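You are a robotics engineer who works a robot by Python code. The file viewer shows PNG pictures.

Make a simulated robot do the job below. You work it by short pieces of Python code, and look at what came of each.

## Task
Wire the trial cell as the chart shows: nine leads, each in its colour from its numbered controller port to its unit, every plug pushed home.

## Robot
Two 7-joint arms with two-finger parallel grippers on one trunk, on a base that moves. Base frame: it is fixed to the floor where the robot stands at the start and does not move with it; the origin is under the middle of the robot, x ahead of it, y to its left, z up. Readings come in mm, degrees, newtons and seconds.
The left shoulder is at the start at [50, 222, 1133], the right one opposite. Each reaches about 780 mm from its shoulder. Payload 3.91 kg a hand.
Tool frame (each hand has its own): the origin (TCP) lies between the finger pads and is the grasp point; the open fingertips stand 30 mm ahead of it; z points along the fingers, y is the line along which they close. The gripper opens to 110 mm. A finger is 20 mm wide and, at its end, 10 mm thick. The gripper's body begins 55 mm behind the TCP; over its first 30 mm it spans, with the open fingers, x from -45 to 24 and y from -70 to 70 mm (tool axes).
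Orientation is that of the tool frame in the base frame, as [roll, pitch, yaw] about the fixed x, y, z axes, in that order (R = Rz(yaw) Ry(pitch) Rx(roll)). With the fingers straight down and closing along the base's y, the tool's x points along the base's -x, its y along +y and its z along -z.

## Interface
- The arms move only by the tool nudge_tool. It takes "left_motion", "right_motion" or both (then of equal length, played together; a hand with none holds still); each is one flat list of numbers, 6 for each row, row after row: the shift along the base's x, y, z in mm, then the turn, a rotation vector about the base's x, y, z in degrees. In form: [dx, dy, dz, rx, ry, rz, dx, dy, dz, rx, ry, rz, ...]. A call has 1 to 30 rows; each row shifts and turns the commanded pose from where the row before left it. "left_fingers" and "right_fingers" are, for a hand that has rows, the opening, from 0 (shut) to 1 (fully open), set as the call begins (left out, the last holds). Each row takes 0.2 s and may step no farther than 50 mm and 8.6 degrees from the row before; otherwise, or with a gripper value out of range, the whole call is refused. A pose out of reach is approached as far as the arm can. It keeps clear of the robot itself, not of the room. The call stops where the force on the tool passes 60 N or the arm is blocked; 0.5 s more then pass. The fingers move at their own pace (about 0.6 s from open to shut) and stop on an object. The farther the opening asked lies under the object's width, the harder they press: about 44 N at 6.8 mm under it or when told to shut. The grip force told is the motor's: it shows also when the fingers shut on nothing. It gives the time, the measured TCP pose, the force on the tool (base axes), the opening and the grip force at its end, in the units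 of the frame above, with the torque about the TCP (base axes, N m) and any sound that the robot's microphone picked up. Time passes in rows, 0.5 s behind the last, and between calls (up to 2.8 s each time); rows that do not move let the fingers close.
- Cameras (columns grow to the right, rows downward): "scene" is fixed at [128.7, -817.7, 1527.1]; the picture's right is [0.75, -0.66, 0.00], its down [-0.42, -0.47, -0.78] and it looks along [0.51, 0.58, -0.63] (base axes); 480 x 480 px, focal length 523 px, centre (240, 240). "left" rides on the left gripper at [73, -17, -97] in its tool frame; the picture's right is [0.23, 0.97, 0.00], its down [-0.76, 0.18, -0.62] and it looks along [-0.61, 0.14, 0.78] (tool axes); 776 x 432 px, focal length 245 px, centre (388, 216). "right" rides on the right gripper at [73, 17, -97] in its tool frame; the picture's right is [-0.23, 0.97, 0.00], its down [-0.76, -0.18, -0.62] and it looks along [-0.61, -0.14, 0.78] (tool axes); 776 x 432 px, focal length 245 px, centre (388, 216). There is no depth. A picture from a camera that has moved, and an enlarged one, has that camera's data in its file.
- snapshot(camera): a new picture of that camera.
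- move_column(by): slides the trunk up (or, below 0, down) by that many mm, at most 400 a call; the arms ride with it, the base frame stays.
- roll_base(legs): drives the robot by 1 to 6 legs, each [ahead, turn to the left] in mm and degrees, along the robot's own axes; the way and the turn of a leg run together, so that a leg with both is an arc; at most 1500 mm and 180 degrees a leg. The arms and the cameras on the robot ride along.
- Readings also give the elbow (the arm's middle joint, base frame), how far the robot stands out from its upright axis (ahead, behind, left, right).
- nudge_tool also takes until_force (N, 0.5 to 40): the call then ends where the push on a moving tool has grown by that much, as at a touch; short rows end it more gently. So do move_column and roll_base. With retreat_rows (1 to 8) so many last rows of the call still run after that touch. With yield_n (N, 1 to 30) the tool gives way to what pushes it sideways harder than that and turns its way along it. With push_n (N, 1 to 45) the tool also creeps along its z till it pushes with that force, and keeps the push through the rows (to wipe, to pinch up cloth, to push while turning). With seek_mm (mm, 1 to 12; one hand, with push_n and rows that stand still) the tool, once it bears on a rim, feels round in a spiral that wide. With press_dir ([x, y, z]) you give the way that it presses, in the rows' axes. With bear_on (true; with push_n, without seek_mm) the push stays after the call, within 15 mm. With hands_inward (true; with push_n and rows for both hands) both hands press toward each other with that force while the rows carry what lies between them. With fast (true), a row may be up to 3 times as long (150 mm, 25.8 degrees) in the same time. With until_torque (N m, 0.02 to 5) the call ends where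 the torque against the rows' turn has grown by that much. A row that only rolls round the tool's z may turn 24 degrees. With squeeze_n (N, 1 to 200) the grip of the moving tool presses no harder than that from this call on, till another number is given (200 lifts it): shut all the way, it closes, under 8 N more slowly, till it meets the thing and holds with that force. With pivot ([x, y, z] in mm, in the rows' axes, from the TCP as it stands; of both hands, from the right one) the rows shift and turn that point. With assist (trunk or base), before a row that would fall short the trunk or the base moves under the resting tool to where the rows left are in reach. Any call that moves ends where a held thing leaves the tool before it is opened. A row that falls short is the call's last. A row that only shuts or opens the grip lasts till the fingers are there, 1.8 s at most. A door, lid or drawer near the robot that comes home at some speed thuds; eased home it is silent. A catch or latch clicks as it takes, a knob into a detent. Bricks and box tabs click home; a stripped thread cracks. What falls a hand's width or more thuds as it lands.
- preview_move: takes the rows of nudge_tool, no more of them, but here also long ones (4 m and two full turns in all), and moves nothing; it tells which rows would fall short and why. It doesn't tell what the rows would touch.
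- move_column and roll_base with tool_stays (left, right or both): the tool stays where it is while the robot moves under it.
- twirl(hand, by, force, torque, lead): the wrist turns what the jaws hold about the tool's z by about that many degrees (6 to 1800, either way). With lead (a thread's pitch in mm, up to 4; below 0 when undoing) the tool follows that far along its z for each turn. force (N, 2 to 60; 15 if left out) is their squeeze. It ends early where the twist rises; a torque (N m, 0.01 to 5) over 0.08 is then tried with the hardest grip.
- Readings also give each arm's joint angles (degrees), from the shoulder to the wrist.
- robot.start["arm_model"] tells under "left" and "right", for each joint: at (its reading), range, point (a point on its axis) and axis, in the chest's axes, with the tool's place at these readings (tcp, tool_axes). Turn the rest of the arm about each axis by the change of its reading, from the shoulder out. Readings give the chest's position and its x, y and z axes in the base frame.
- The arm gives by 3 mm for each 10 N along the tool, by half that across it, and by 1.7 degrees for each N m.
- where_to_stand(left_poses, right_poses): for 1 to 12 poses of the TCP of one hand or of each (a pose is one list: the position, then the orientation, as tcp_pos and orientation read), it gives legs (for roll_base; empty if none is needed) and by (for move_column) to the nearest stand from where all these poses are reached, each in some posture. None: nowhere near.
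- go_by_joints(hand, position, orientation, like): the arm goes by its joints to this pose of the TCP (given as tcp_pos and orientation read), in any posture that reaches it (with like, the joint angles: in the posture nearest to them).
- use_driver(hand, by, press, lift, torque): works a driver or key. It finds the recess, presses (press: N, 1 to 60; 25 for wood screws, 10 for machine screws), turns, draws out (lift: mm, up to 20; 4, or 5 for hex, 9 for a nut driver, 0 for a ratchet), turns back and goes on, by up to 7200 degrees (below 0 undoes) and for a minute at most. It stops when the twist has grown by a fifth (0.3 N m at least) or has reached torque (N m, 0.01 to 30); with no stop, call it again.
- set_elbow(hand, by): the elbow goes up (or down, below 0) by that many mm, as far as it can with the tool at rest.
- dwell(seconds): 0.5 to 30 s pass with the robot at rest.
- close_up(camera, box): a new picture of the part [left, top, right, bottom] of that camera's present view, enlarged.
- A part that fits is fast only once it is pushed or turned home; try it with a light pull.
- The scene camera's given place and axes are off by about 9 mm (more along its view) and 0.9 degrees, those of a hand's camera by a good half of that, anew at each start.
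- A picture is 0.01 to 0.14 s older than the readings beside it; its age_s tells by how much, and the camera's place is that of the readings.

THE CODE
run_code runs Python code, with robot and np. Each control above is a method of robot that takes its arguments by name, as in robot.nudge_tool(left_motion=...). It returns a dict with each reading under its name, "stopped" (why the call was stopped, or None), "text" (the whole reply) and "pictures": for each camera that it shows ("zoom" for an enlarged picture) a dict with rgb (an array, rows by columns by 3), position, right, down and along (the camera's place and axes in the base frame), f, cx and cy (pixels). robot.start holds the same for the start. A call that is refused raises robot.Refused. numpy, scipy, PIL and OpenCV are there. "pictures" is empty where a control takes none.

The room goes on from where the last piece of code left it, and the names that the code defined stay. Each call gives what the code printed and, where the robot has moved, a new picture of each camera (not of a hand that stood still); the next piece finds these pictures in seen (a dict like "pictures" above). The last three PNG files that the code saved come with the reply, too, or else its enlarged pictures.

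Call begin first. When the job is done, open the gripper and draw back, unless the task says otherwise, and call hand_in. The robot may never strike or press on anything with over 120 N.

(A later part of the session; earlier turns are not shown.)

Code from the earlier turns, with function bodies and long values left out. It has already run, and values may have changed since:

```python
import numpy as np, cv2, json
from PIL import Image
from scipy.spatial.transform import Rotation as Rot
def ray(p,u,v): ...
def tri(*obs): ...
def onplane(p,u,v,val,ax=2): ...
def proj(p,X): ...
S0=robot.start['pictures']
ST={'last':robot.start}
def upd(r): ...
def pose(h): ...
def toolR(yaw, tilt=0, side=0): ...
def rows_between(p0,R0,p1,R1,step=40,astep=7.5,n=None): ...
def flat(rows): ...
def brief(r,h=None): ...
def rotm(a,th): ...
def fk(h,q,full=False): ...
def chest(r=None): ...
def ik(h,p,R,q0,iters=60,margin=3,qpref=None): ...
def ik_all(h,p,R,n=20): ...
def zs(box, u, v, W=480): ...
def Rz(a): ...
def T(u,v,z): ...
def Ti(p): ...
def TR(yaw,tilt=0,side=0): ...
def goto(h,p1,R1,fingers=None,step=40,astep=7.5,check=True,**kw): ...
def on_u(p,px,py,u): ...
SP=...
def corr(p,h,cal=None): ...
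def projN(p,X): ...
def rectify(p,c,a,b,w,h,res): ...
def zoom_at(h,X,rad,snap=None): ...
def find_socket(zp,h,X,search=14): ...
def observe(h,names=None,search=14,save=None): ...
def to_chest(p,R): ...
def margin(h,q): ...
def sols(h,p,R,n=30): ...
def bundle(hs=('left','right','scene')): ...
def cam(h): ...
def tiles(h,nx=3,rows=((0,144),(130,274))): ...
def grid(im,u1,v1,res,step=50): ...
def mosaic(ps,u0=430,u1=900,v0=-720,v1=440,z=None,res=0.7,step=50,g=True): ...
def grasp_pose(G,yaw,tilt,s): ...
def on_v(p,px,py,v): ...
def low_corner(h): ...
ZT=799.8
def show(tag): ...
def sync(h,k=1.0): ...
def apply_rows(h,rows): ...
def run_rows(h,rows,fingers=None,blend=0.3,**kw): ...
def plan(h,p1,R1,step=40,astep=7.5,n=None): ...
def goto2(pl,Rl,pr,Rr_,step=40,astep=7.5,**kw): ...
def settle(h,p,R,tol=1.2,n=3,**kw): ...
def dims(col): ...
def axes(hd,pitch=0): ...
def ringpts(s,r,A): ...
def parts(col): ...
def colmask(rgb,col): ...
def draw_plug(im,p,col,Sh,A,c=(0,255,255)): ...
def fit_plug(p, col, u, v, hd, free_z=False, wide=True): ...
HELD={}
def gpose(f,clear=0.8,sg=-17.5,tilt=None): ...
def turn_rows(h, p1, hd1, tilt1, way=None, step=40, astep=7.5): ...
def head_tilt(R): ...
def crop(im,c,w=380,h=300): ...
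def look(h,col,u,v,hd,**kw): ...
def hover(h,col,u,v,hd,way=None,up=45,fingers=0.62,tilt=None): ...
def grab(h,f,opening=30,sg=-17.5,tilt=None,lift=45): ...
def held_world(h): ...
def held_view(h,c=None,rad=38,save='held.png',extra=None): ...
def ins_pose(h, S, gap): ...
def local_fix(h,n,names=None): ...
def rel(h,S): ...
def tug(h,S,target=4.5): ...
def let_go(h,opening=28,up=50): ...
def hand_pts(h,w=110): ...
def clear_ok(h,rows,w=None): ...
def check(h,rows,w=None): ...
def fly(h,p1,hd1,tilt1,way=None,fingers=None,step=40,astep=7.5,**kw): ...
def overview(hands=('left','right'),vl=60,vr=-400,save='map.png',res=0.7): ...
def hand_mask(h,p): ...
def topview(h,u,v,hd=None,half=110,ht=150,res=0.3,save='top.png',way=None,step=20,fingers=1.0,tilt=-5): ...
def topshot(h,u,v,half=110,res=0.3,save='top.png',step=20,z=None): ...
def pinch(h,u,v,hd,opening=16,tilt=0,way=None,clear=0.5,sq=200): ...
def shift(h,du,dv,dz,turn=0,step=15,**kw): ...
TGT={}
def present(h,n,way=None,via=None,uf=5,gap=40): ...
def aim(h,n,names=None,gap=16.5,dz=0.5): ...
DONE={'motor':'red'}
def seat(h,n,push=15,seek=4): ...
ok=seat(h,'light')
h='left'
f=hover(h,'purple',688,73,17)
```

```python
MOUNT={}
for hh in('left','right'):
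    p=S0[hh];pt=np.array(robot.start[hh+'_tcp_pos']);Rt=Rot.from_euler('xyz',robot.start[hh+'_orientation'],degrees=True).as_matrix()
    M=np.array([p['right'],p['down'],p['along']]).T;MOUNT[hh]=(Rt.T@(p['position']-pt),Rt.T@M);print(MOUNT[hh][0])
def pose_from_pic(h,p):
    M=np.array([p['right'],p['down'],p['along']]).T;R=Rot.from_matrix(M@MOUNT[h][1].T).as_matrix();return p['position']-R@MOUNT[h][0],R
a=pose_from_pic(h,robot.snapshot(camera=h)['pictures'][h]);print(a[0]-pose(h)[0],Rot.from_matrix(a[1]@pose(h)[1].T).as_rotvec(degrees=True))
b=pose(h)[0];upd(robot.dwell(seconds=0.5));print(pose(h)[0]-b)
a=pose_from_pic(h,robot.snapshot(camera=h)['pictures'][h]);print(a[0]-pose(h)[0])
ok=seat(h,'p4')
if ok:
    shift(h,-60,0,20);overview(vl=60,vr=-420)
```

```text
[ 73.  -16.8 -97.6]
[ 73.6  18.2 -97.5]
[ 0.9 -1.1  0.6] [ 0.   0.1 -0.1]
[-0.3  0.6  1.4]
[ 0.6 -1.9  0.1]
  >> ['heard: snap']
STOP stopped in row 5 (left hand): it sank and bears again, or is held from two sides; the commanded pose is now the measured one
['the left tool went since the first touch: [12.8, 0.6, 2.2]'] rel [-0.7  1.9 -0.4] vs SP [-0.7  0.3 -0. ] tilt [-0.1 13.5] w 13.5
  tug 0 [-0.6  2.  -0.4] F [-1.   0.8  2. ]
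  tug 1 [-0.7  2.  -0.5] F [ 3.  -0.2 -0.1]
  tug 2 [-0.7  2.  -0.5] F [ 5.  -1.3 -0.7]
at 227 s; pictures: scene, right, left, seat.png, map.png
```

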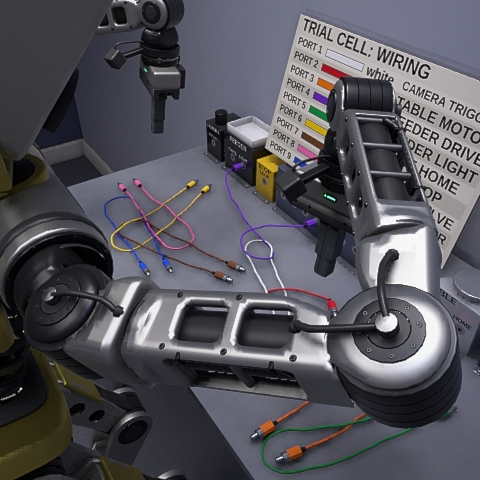

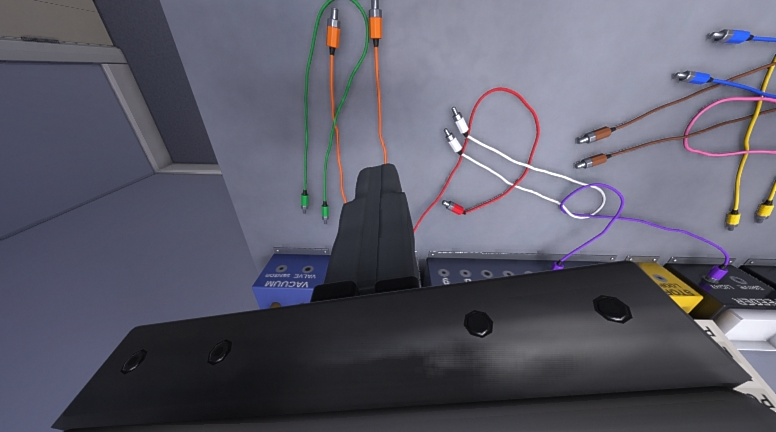

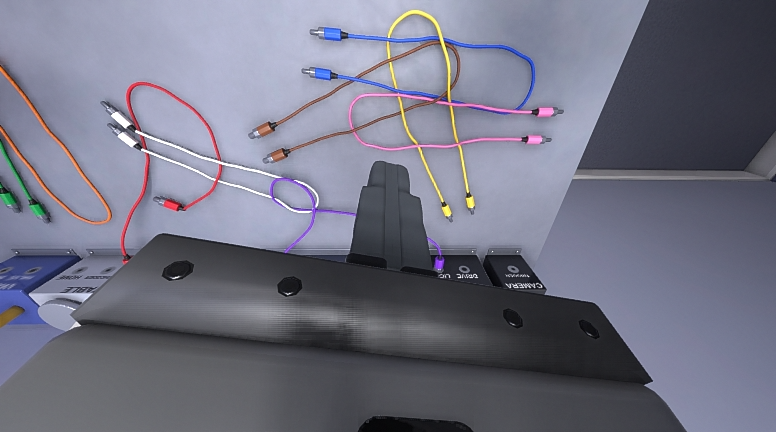

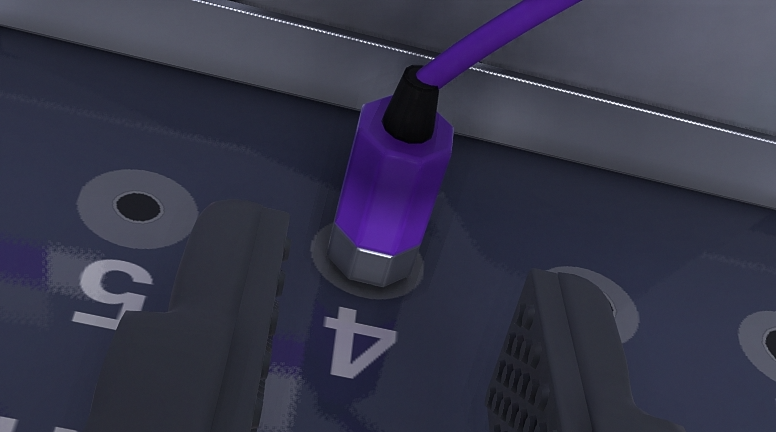

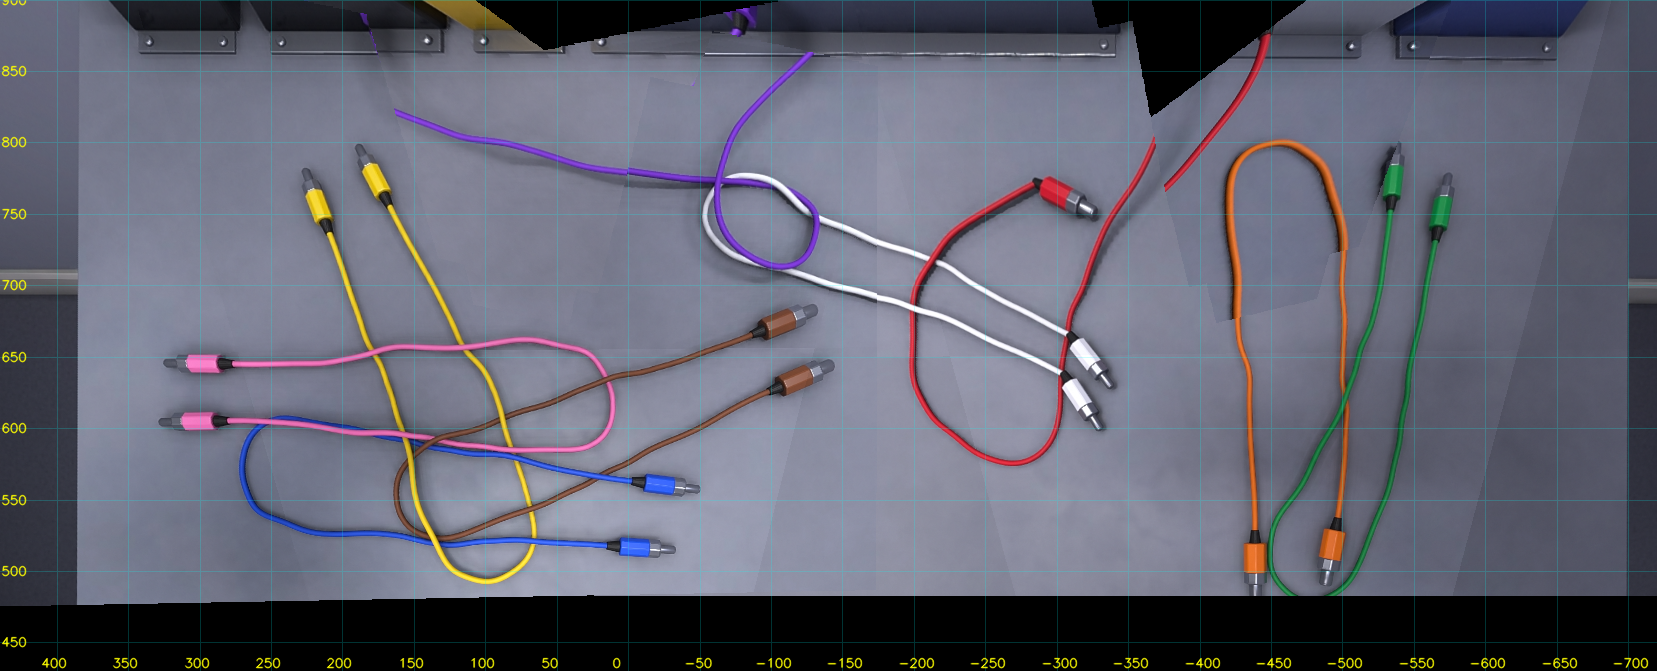

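```python
r=fly('right',T(560,-600,1000),0,10)
def reach(h,u,v,hd,way=None,tilt=20,up=0):
    p,R=grasp_pose(T(u,v,ZT+7+up),hd,tilt,3)
    rows=turn_rows(h,p,hd,tilt,way,step=60,astep=12)
    t=robot.preview_move(**{h+'_motion':flat(rows)})['text'].split('\n')[0]
    print(h,(u,v,hd),t,'clear',round(clear_ok(h,rows[-1:] if False else rows,40),1))
    s=sols(h,p,R,12)
    for q,e,m in s[:2]: print('   ',q,e,round(m))
reach('left',763,-303,-115)
reach('left',763,-303,-115,up=45)
reach('left',650,-320,-145)
reach('left',625,-315,-148)
```

```text
left (763, -303, -115) every row is in reach clear -19.9
    [  65.3  -16.1  -53.6   32.4 -119.3   84.7  104.7] [ 567.1  -58.2 1025.6] 7
    [ 63.  -18.1 -44.   32.4  50.7 -87.2 -77. ] [ 561.2  -65.5 1018.8] 5
left (763, -303, -115) every row is in reach clear -26.4
    [ 72.1 -12.  -65.3  38.7  75.6 -85.7 -69.1] [ 582.5  -39.7 1052. ] 11
    [  69.6  -13.2  -58.    38.8 -112.1   88.3  110. ] [ 578.2  -44.7 1042.9] 10
left (650, -320, -145) every row is in reach clear -99.0
    [ 67.5  -8.1 -80.5  59.4 -95.8  85.4 100.1] [ 577.5  -21.7 1023.8] 15
    [ 79.2  -8.1 -99.7  59.5 -75.   73.5  99.1] [ 592.6  -21.7 1074.4] 15
left (625, -315, -148) every row is in reach clear -120.1
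    [ 74.5  -5.3 -93.1  67.2  96.  -77.6 -77.5] [ 590.1   -7.3 1052.6] 18
    [  94.3  -11.6 -122.7   67.2  -48.4   58.2   93.3] [ 594.6  -36.6 1143.1] 11
at 228 s; pictures: scene, right
```

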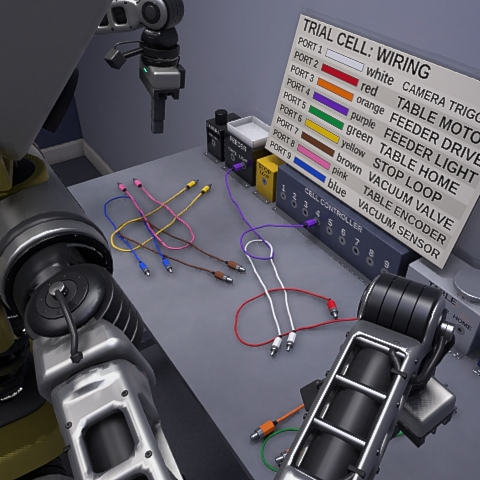

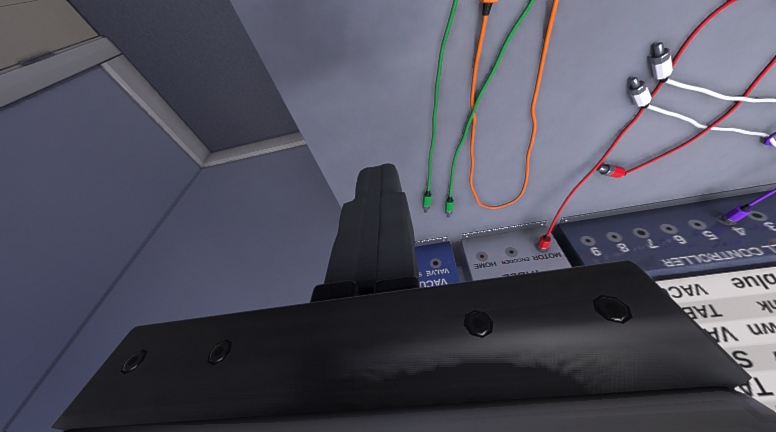

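```python
def aim(h,n,names=None,gap=16.5,dz=0.4):
    d=Ti(local_fix(h,n,names));S=SP[n]+T(0,0.4*d[1],0.3*d[2]+dz);TGT[h]=S
    p,R,tl=ins_pose(h,S,gap);r=run_rows(h,plan(h,p,R,step=6),until_force=4)
    if r['stopped']: brief(r,h)
    else: settle(h,p,R,tol=1.5,n=2,until_force=4)
    print('rel',rel(h,S))
    aim_pic(h,S);return S
def aim_pic(h,S):
    Sh,A=held_world(h);z0=zoom_at(h,Sh,26);zp=corr(z0,h);pt,Rt=pose_from_pic(h,z0);H=HELD[h]
    im=draw_plug(zp['rgb'].copy(),zp,H['col'],pt+Rt@H['Sh'],Rt@H['A'])
    for rad in(10,dims(H['col'])[1]+.3):
        uv=projN(zp,ringpts(0,rad,np.radians(np.arange(0,360,10)))@axes(0).T+S)-.5;cv2.polylines(im,[np.round(uv*16).astype(np.int32)],True,(255,255,0),1,cv2.LINE_AA,4)
    Image.fromarray(np.hstack([zp['rgb'][:,138:638],im[:,138:638]])).save('aim.png')
def held_view(h,rad=38,save='held.png'):
    Sh,A=held_world(h);z0=zoom_at(h,Sh-A[:,0]*8,rad);zp=corr(z0,h);pt,Rt=pose_from_pic(h,z0);H=HELD[h]
    im=draw_plug(zp['rgb'].copy(),zp,H['col'],pt+Rt@H['Sh'],Rt@H['A'])
    if save: Image.fromarray(np.hstack([zp['rgb'][:,138:638],im[:,138:638]])).save(save)
    return zp
h='left'
r=fly(h,T(690,-200,1000),-80,15)
f=hover(h,'red',763,-303,-115)
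if grab(h,f,lift=55):
    held_view(h)
    if present(h,'p2',via=[(765,-150,905,-50)]): aim(h,'p2')
```

```text
plug red [ 763.4 -304.  -118.7]
err above [-0.1  1.   0.9]
corner above table 0.4 err [-0.1  0.1 -0.4]
width 13.5 grip 44.4 F [0.6, -0.5, -0.7] Sh in tool [-16.6   0.   33.3]
lifted: width 13.5 F [-0.6, -0.5, -0.1]
F [-0.4 -0.9 -1.2] w 13.5 q [87.1, 31.8, -102.4, 86.4, 70.4, -65.4, 61.4]
left {'p3': ([-1.2, -1.4], np.float64(10.0)), 'stop': ([-0.5, -1.2], np.float64(7.0))}
local fix [-0.5 -1.  -1. ]
rel [-16.7   1.2   0.8]
at 253 s; pictures: scene, left, look.png, held.png, aim.png
```

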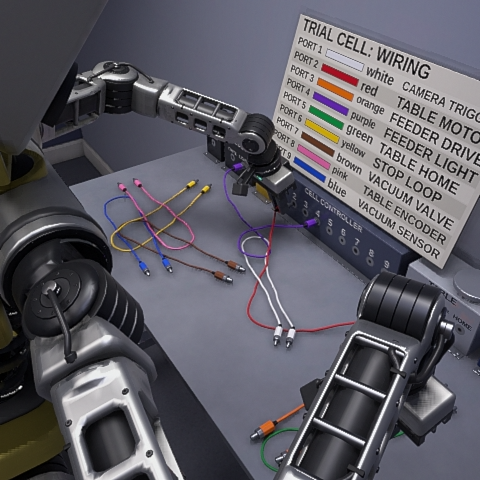

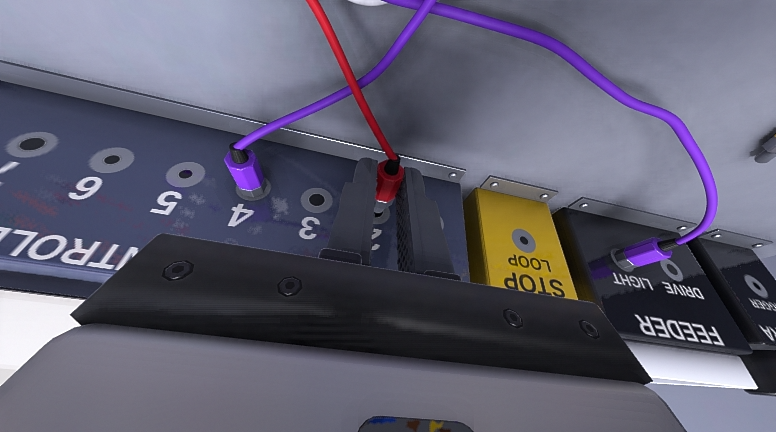

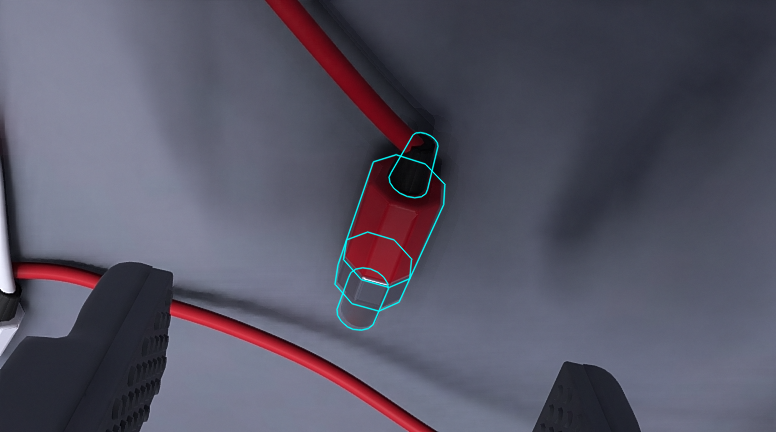

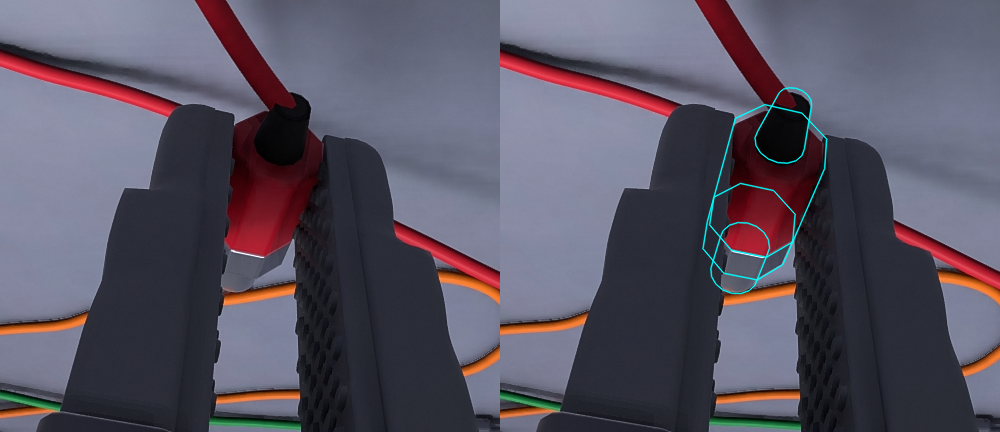

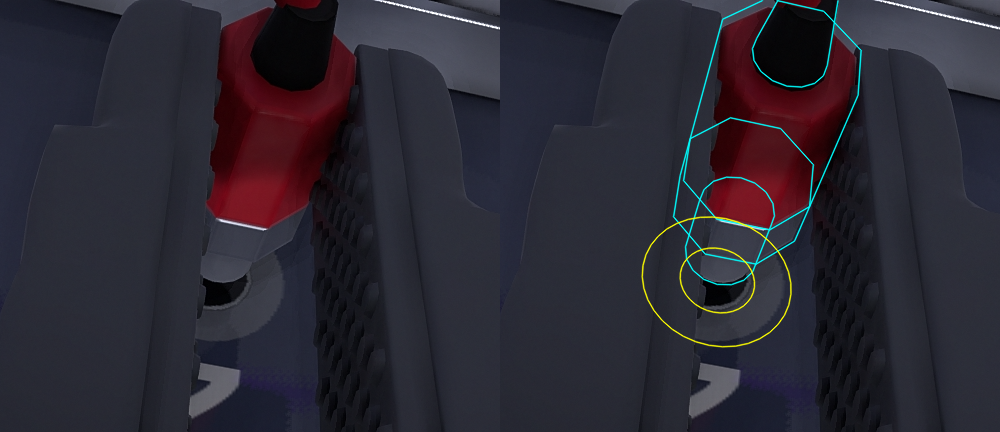

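```python
def push_steps(h,S,fmax=20,step=1.5,rim=8):
    snap=False
    for i in range(22):
        r=run_rows(h,[list(T(step,0,0))+[0,0,0],[0]*6,[0]*6],blend=0)
        F=Ti(r[h+'_mean force']);e=rel(h,S);print(' ',i,e,'F',F,'tilt',round(head_tilt(pose(h)[1])[1],1))
        if 'snap' in r['text'] or 'click' in r['text']: snap=True
        if r['stopped']: break
        if e[0]<-9.5 and -F[0]>rim: return 'rim'
        if snap and -F[0]>7: return 'snap'
        if -F[0]>fmax: return 'hard'
    return 'snap' if snap else 'none'
print(push_steps(h,TGT[h]))
held_view(h);
```

```text
0 [-14.    2.   -0.1] F [-0.1 -0.2 -0.1] tilt 19.9
  1 [-14.    0.    0.3] F [ 0.2  0.1 -0.2] tilt 19.9
  2 [-11.1   1.6  -1.1] F [-0.1  0.3  0.1] tilt 19.9
  3 [-11.2   1.6  -1.2] F [-0.6 -0.2 -0.8] tilt 19.9
  4 [-9.5  1.  -0.6] F [-0.4 -0.2 -0.3] tilt 19.9
  5 [-8.2  1.2  0.4] F [-1.5 -0.6 -1.6] tilt 19.6
  6 [-6.6  0.4 -1.4] F [-3.   0.2 -2.6] tilt 19.6
  7 [-5.8  1.8 -0.8] F [-4.5  0.6 -2. ] tilt 19.6
  8 [-4.   0.7 -0.1] F [-5.7  0.8 -1.8] tilt 19.3
  9 [-3.6  0.7 -0. ] F [-7.8  1.  -1.5] tilt 19.1
  10 [-3.5 -0.1  0.1] F [-10.6   2.3  -0.8] tilt 19.0
  11 [-3.1 -0.2  0.1] F [-12.5   2.4  -0.5] tilt 19.0
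  >> ['heard: snap']
  12 [ 0.6  0.4 -0.1] F [-9.7  1.6 -1.4] tilt 19.2
snap
at 263 s; pictures: scene, left, held.png
```

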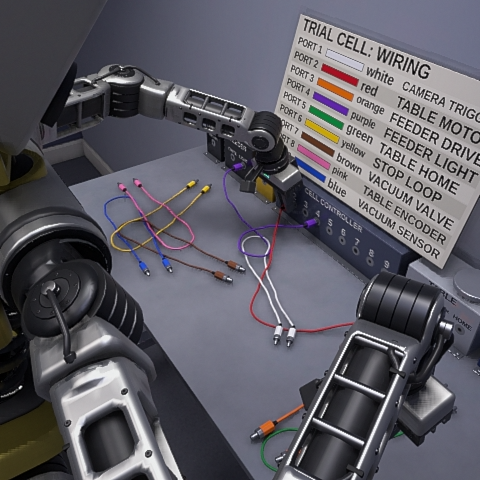

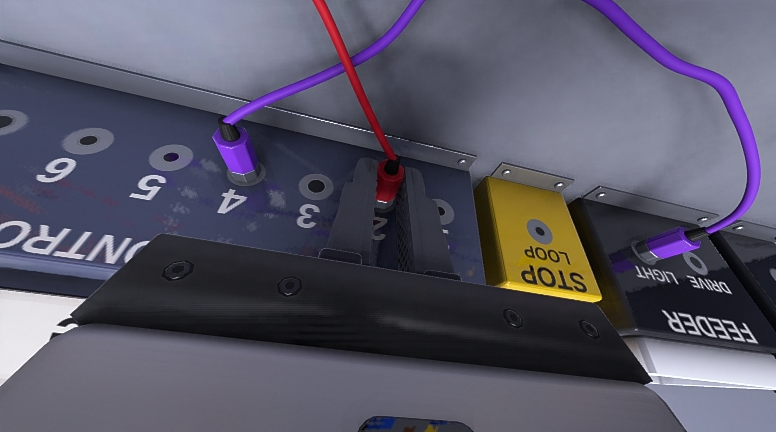

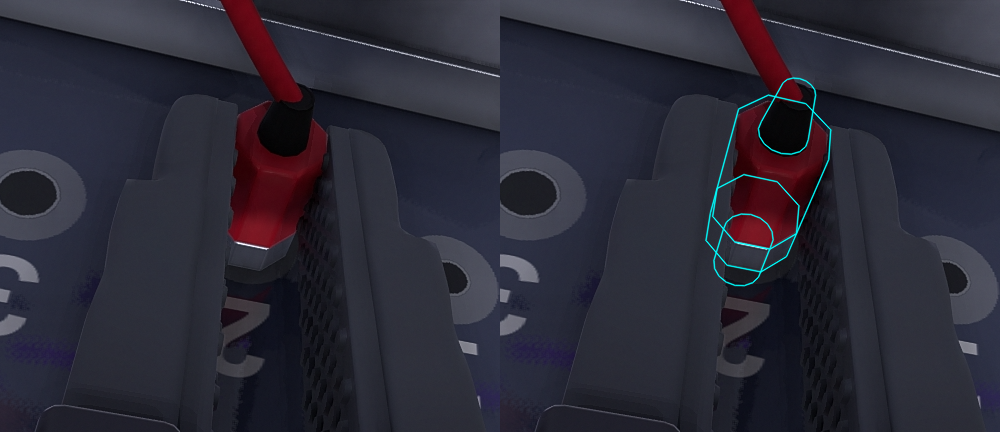

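```python
def tug(h,S,target=4.0):
    a=rel(h,S);F=Ti(ST['last'].get(h+'_mean force',ST['last'][h+'_force']))
    for i in range(9):
        st=2.0 if F[0]<-3 else 1.0
        r=run_rows(h,[list(T(-st,0,0))+[0,0,0],[0]*6,[0]*6],blend=0)
        F=Ti(r[h+'_mean force']);b=rel(h,S)
        if F[0]>target or b[0]<a[0]-4.5: break
    ok=F[0]>target-1 and b[0]>a[0]-3.5;print('  tug',a,b,'F',F,ok)
    run_rows(h,[list(T(F[0]*0.4,0,0))+[0,0,0]],blend=0)
    return ok
def finish(h,n):
    if not tug(h,TGT[h]): print('TUG FAILED');held_view(h);return False
    DONE[n]=HELD[h]['col'];let_go(h)
    zp=corr(zoom_at(h,SP[n]-T(10,0,0),35),h);Image.fromarray(zp['rgb']).save('seat.png');print(DONE);return True
def seat(h,n):
    S=TGT[h];s=push_steps(h,S)
    if s=='rim':
        print('on the rim');p,R,tl=ins_pose(h,S,15.5);run_rows(h,plan(h,p,R,step=6));aim_pic(h,S)
        r=run_rows(h,[[0]*6]*5,push_n=8,seek_mm=4,press_dir=list(T(1,0,0)));print('after seek',rel(h,S),head_tilt(pose(h)[1]))
        if 'snap' in r['text']: s='snap'
        elif rel(h,S)[0]>-10: s=push_steps(h,S)
    if s!='snap': print('NOT SEATED',s);held_view(h);return False
    return finish(h,n)
if finish(h,'p2'):
    shift(h,-60,0,20);overview(vl=30,vr=-420)
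```

```text
tug [ 0.6  0.4 -0.1] [ 0.7  0.3 -0.2] F [ 4.3  2.2 -3. ] True
{'motor': 'red', 'light': 'purple', 'p4': 'purple', 'p2': 'red'}
at 273 s; pictures: scene, right, left, seat.png, map.png
```

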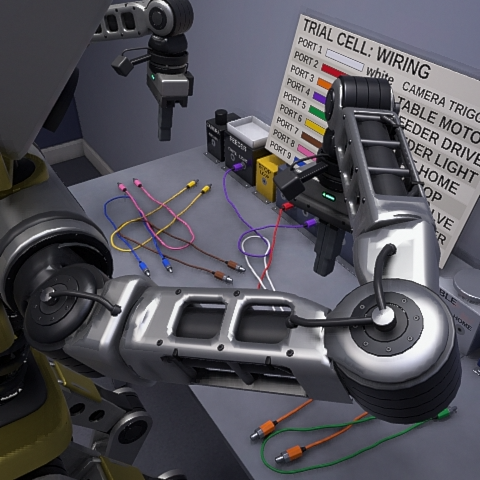

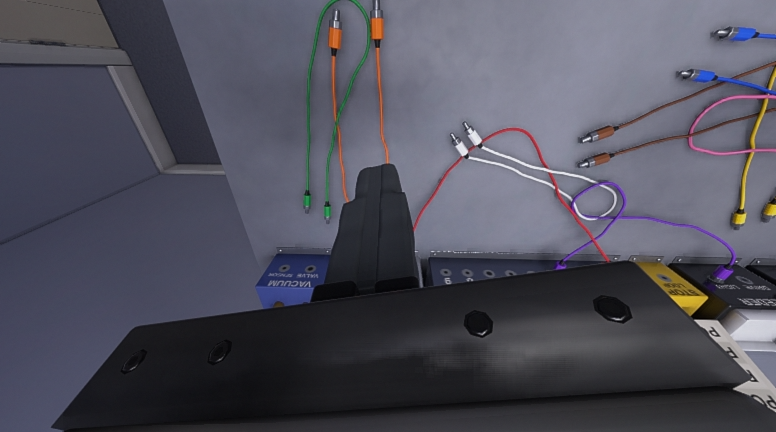

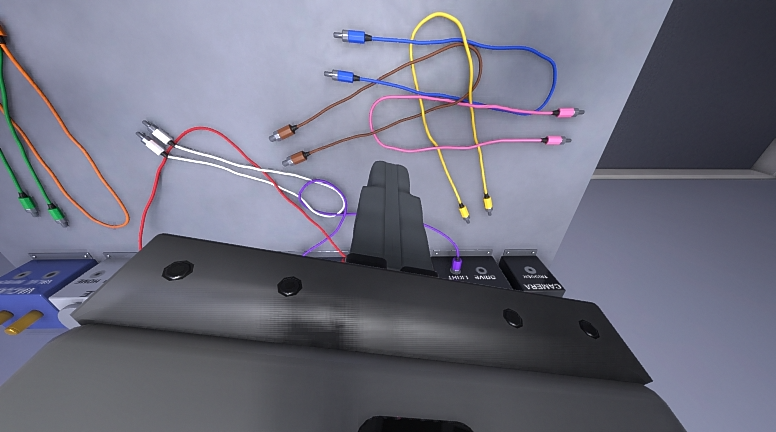

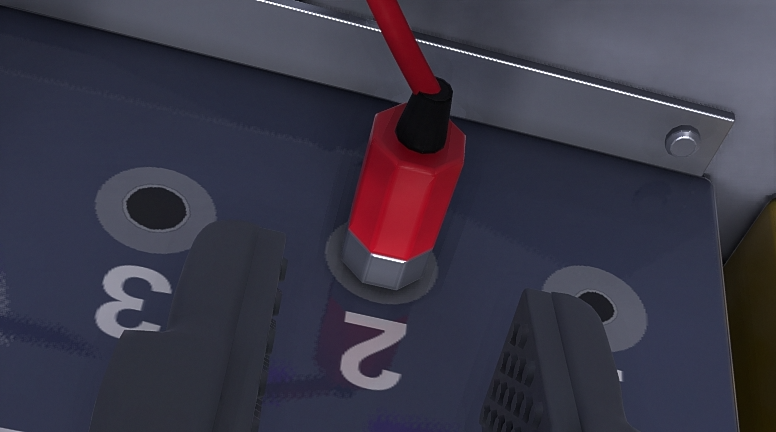

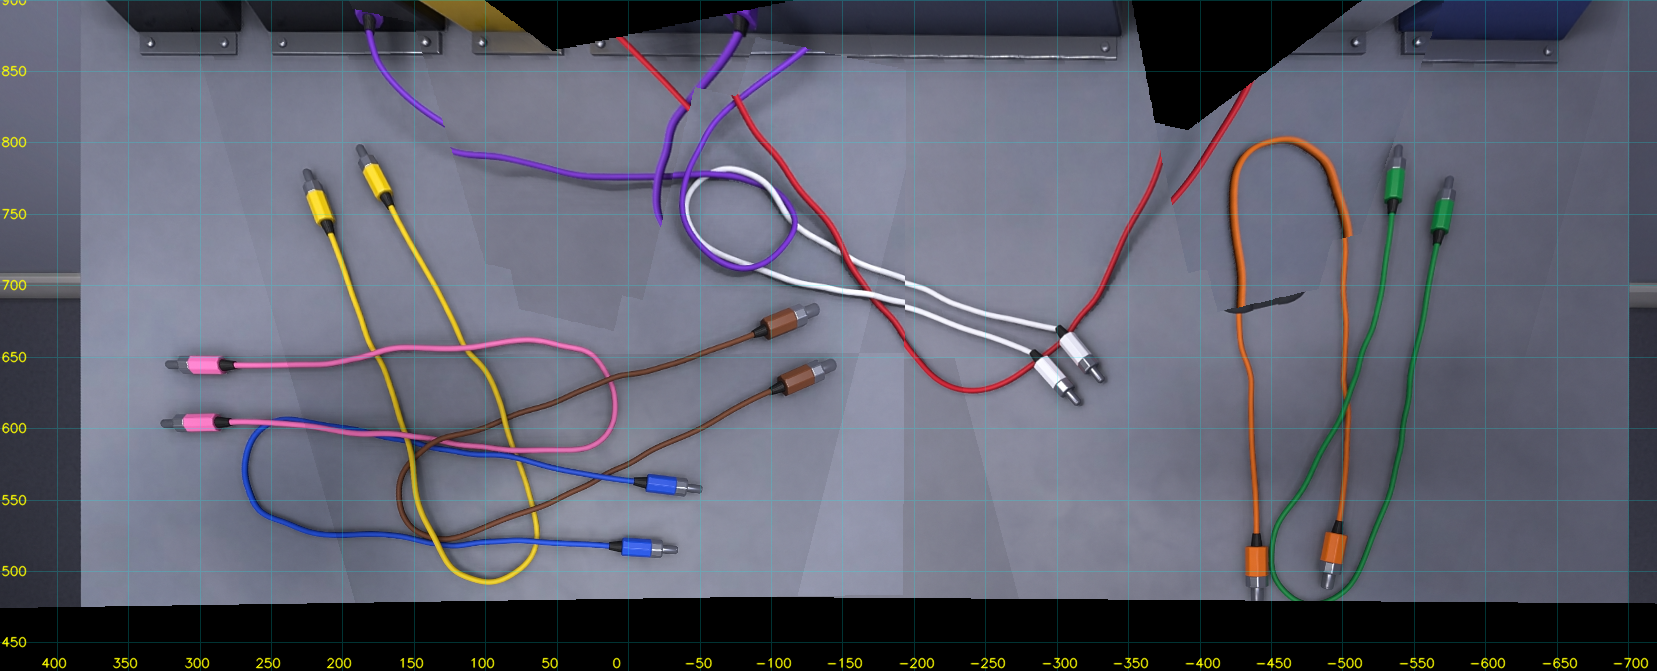

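```python
r=fly('right',T(560,-620,1000),0,10)
h='left'
r=fly(h,T(640,-200,1000),-90,5)
zp,sn=topview(h,648,-303,hd=-140,half=50,ht=90,res=0.14,step=10,tilt=0)
f1=fit_plug(zp,'white',638,-296,-141);f2=fit_plug(zp,'white',655,-312,-142);print(f1['x'],f2['x'])
Image.fromarray(draw_plug(f1['im'],zp,'white',f2['Sh'],f2['A'])).save('look.png')
```

```text
[ 641.5 -297.9 -138.3] [ 657.6 -315.1 -140.9]
at 280 s; pictures: scene, right, left, top.png, look.png
```

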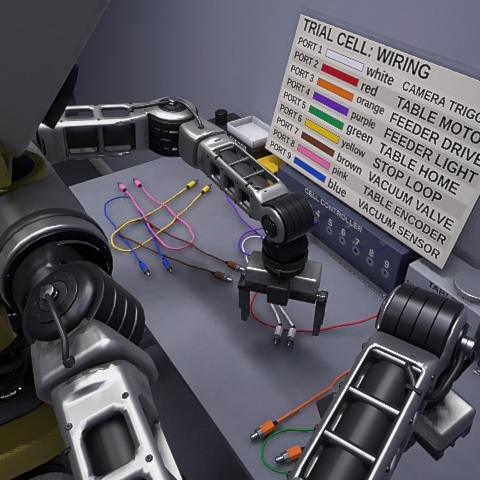

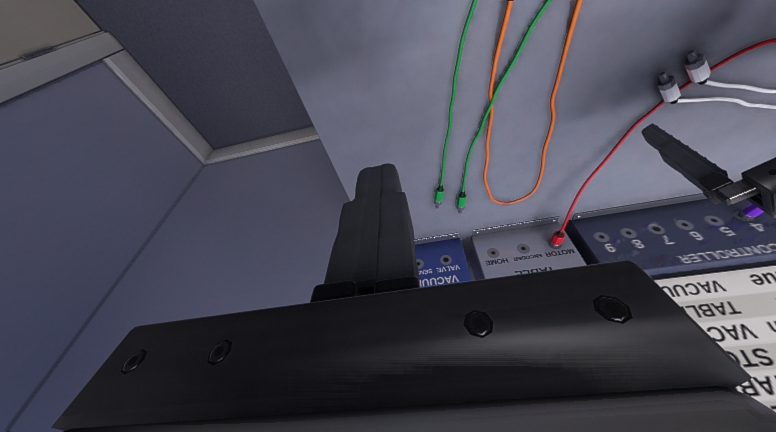

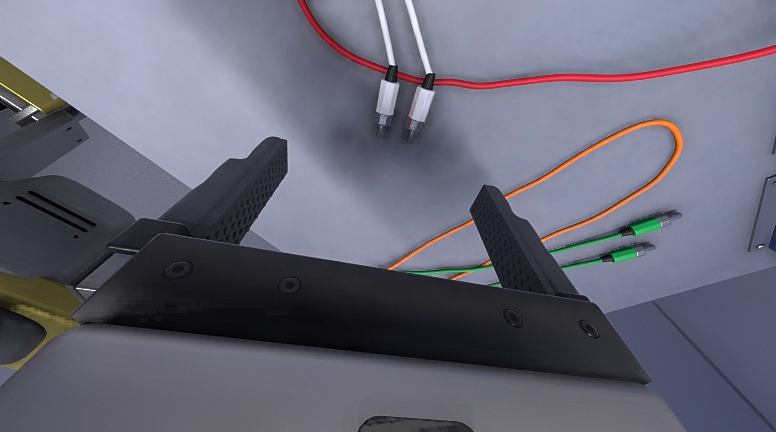

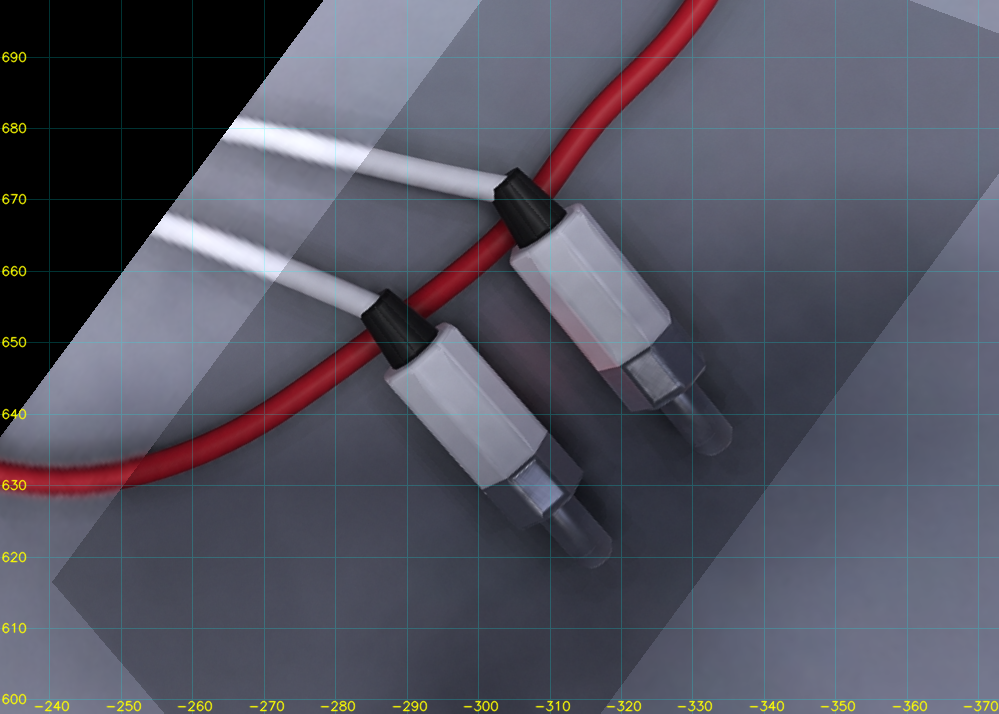

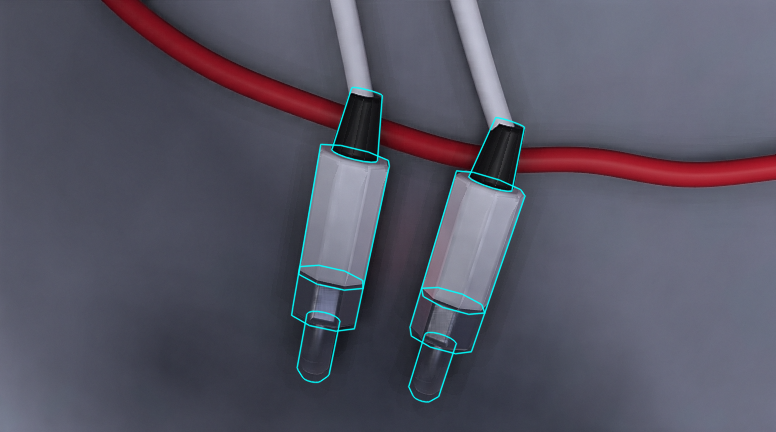

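```python
f=hover(h,'white',641.5,-298,-138.5,up=35)
print(f1['x'],f['x'])
g=dict(f);g['x']=(f['x']+f1['x'])/2;g['Sh']=(f['Sh']+f1['Sh'])/2;g['A']=axes(g['x'][2])
r=grab(h,g,opening=16.5,sg=-16.8,lift=0)
if r: held_view(h)
```

```text
plug white [ 640.7 -298.  -138. ]
[ 641.5 -297.9 -138.3] [ 640.7 -298.  -138. ]
err above [-0.5  0.8  1.6]
STOP stopped in row 2 (left hand): the force on the tool changed by as much as was asked; the commanded pose now lies on the row's line, as far along as the tool got
corner above table 0.9 err [-0.4  1.5  0.1]
width 10.6 grip 43.9 F [-0.3, 0.0, 0.1] Sh in tool [-16.6   0.   34.3]
at 287 s; pictures: scene, left, look.png, held.png
```

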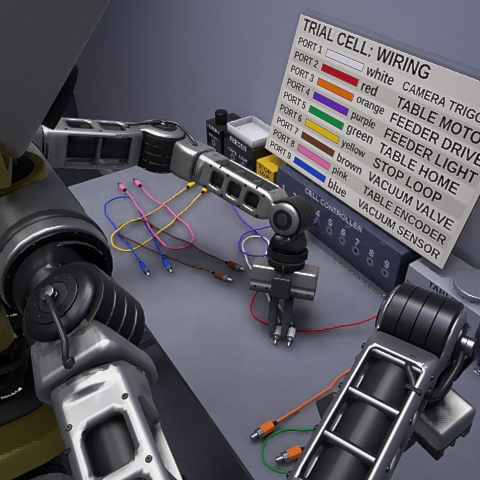

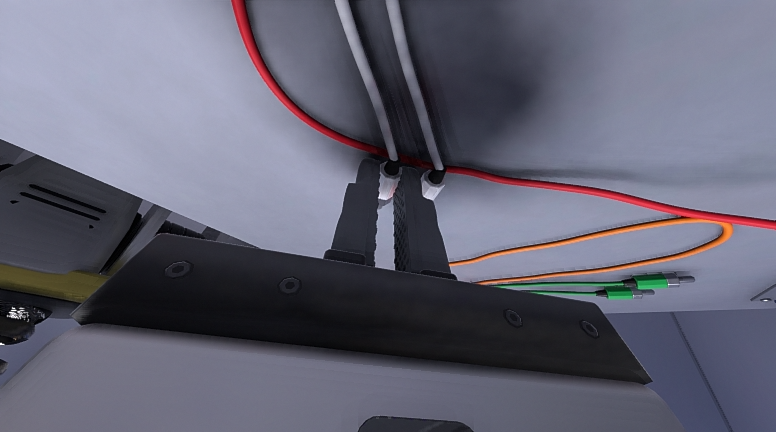

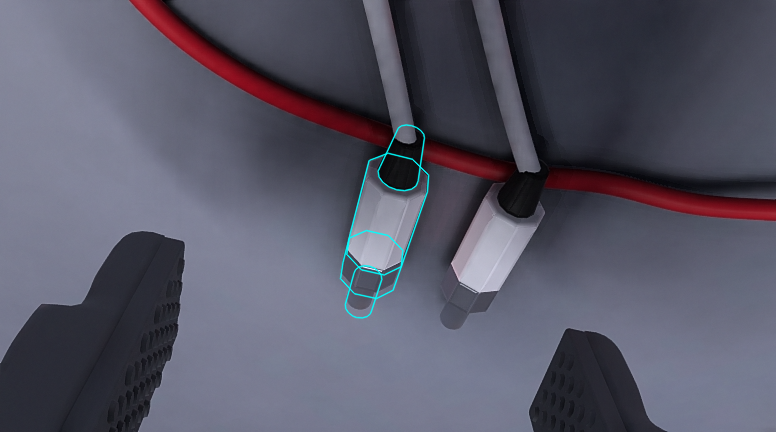

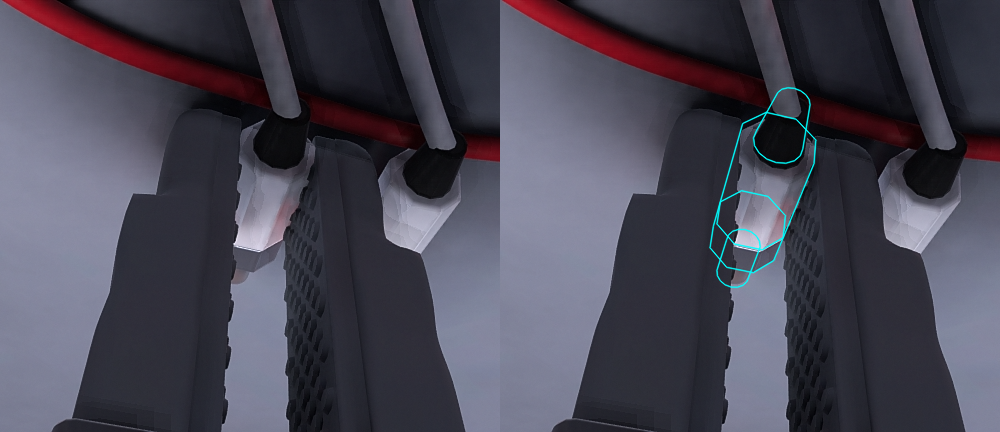

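```python
def repitch(h,deg,about=-8):
    H=HELD[h];c=H['Sh']+H['A'][:,0]*about;a=H['A'][:,0]
    t=np.arctan2(a[2],-a[0])-np.radians(deg);a2=np.array([-np.cos(t),0,np.sin(t)]);y=np.array([0,1.,0])
    H['A']=np.c_[a2,y,np.cross(a2,y)];H['Sh']=c-a2*about
repitch(h,-2.5);print(ins_pose(h,SP['cam'],0)[2])
r=shift(h,0,0,40,until_force=5);held_view(h)
def carry(h,pts,tilt=20,uf=5,way=None):
    for q in pts:
        r=fly(h,T(q[0],q[1],ZT+28+q[2]),q[3],tilt,step=20,astep=6,until_force=uf,way=way)
        print(q,'F',Ti(r[h+'_force']),'w',r[h+'_gripper_width'],'q7',r[h+'_joint angles'][6])
        if r['stopped']: return False
    return True
carry(h,[(645,-235,140,-110),(615,-110,180,-50)])
```

```text
22.599963394853667
(645, -235, 140, -110) F [-0.3 -0.4  0.3] w 10.6 q7 -30.6
(615, -110, 180, -50) F [ 0.2  0.6 -0.1] w 10.6 q7 37.7
at 299 s; pictures: scene, left, held.png
```

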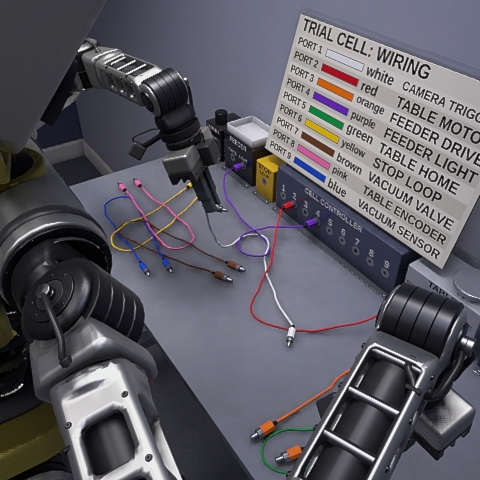

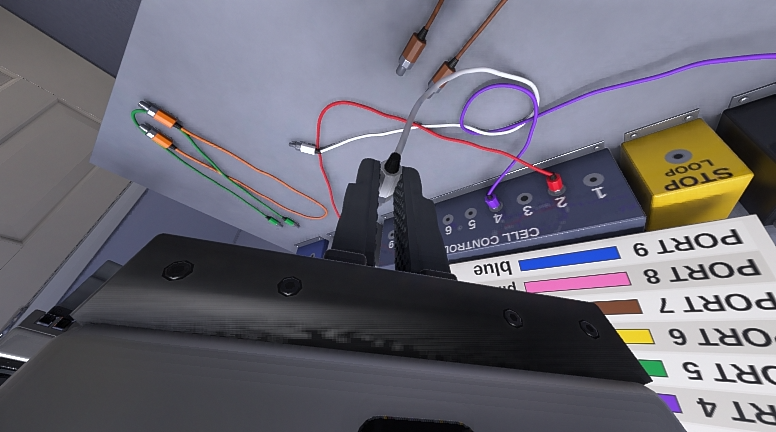

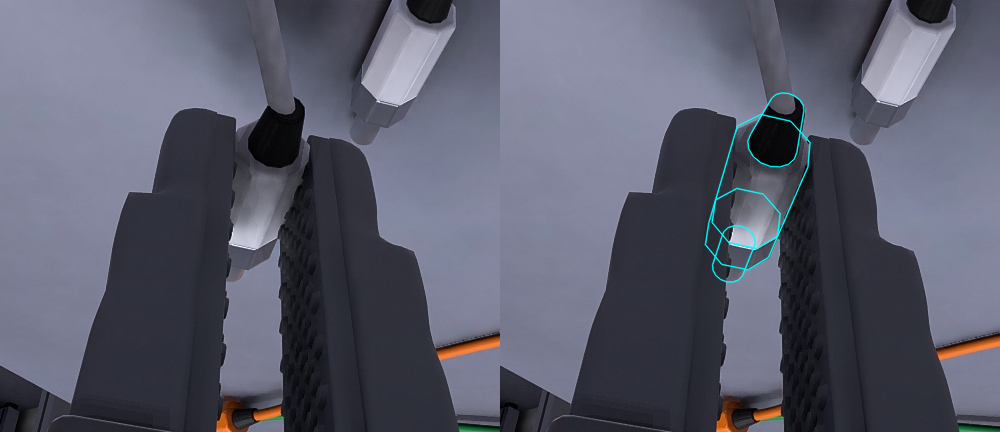

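```python
if carry(h,[(690,50,160,-10),(780,190,120,0)],tilt=22):
    if present(h,'cam'): aim(h,'cam')
```

```text
(690, 50, 160, -10) F [ 0.2 -0.1 -0.5] w 10.6 q7 50.6
(780, 190, 120, 0) F [0.2 0.3 0.3] w 10.6 q7 29.1
F [ 0.8  0.6 -0.8] w 10.6 q [74.4, 63.2, -85.0, 65.0, 86.4, -56.4, 2.5]
left {'drive': ([1.5, -0.4], np.float64(9.9))}
local fix [ 0.1  1.5 -0.4]
rel [-16.9  -0.1  -0.1]
at 322 s; pictures: scene, left, aim.png
```

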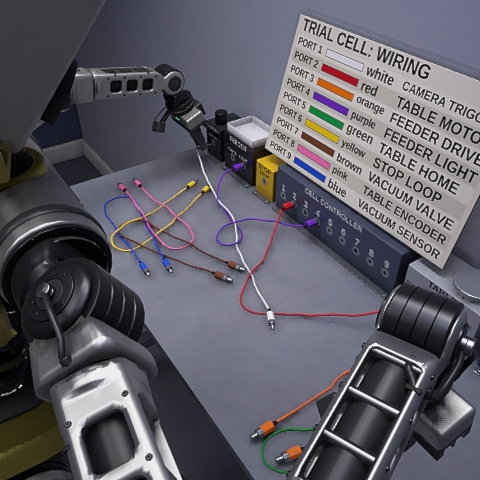

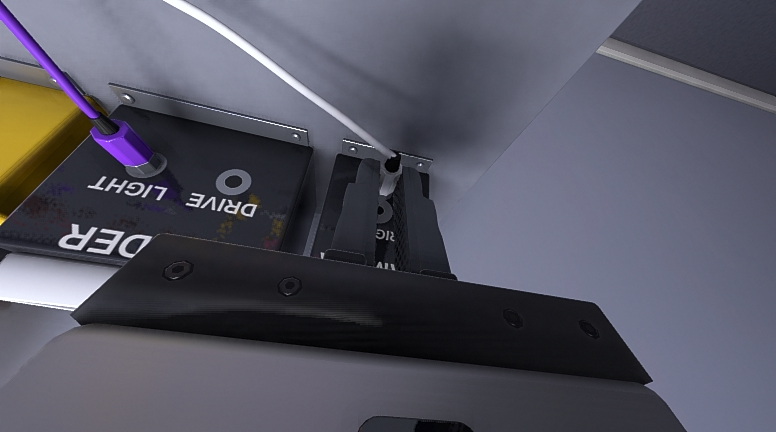

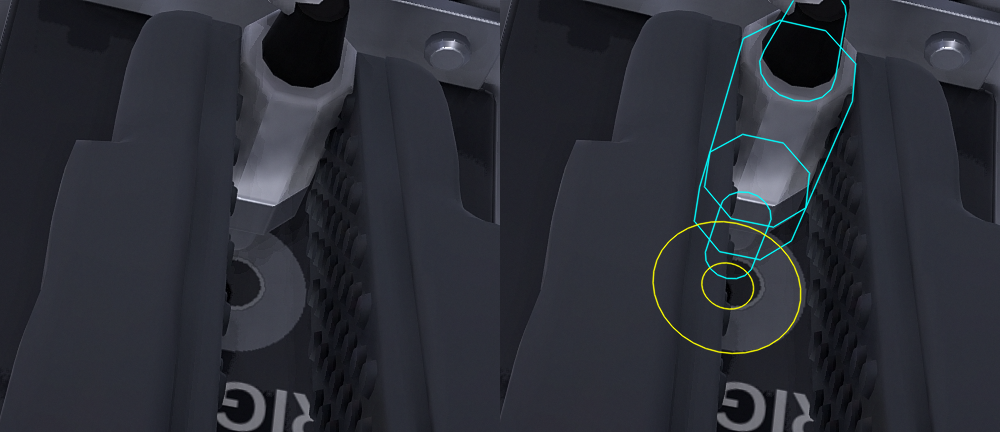

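```python
def finger_lines(im,p,h,c=(255,255,0)):
    pt,R=pose(h);w=ST['last'][h+'_gripper_width']/2+0.5
    for sy in(-1,1):
        for yy in (w,w+10):
            pts=np.array([[-10,sy*yy,10],[-10,sy*yy,30],[10,sy*yy,30],[10,sy*yy,10]])
            cv2.polylines(im,[np.round((projN(p,pts@R.T+pt)-.5)*16).astype(np.int32)],False,c,1,cv2.LINE_AA,4)
    return im
def side_view(h,c='scene',rad=40,save='side.png',k=2):
    Sh,A=held_world(h);zp=corr(zoom_at(c,Sh-A[:,0]*10,rad),c)
    uv=proj(zp,Sh-A[:,0]*10);q=dict(zp);q['rgb']=cv2.resize(zp['rgb'],None,fx=k,fy=k,interpolation=cv2.INTER_CUBIC)
    for key in('f','cx','cy'): q[key]=zp[key]*k
    a=np.clip(255*(q['rgb']/255.)**0.6,0,255).astype(np.uint8)
    im=finger_lines(draw_plug(a.copy(),q,HELD[h]['col'],Sh,A),q,h)
    Image.fromarray(np.hstack([crop(a,uv*k,600,500),crop(im,uv*k,600,500)])).save(save);return zp
side_view(h,k=3);
```

```text
at 322 s; pictures: side.png
```

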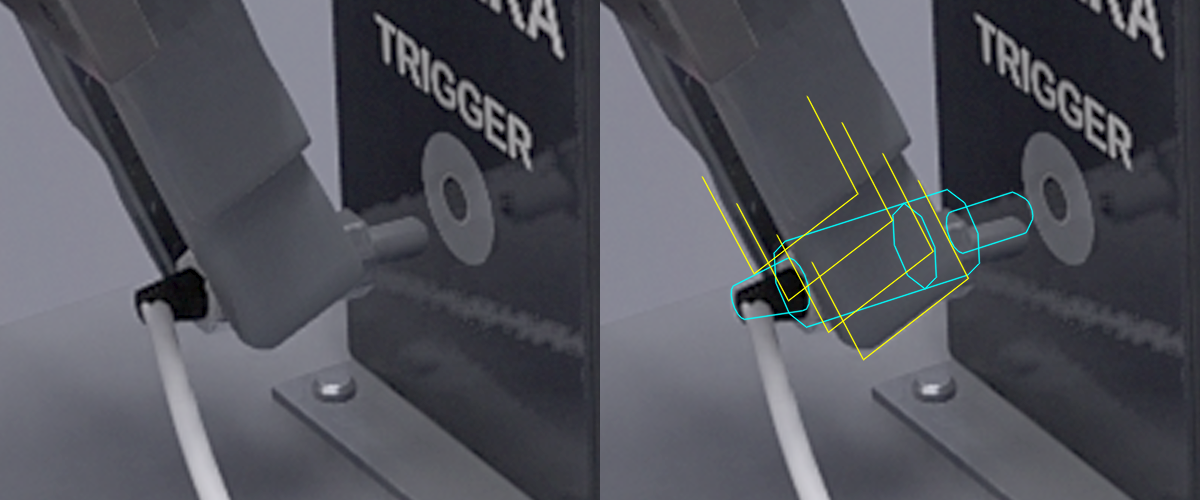

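```python
repitch(h,-4.2,about=-33)
S=TGT[h]
p,R,tl=ins_pose(h,S,16.5);print(tl)
r=run_rows(h,plan(h,p,R,step=6,astep=3),until_force=4);print(rel(h,S),r[h+'_gripper_width'])
aim_pic(h,S);side_view(h,k=3);
```

```text
26.799963394853666
[-15.5  -2.4  -0.3] 10.6
at 322 s; pictures: scene, left, aim.png, side.png
```

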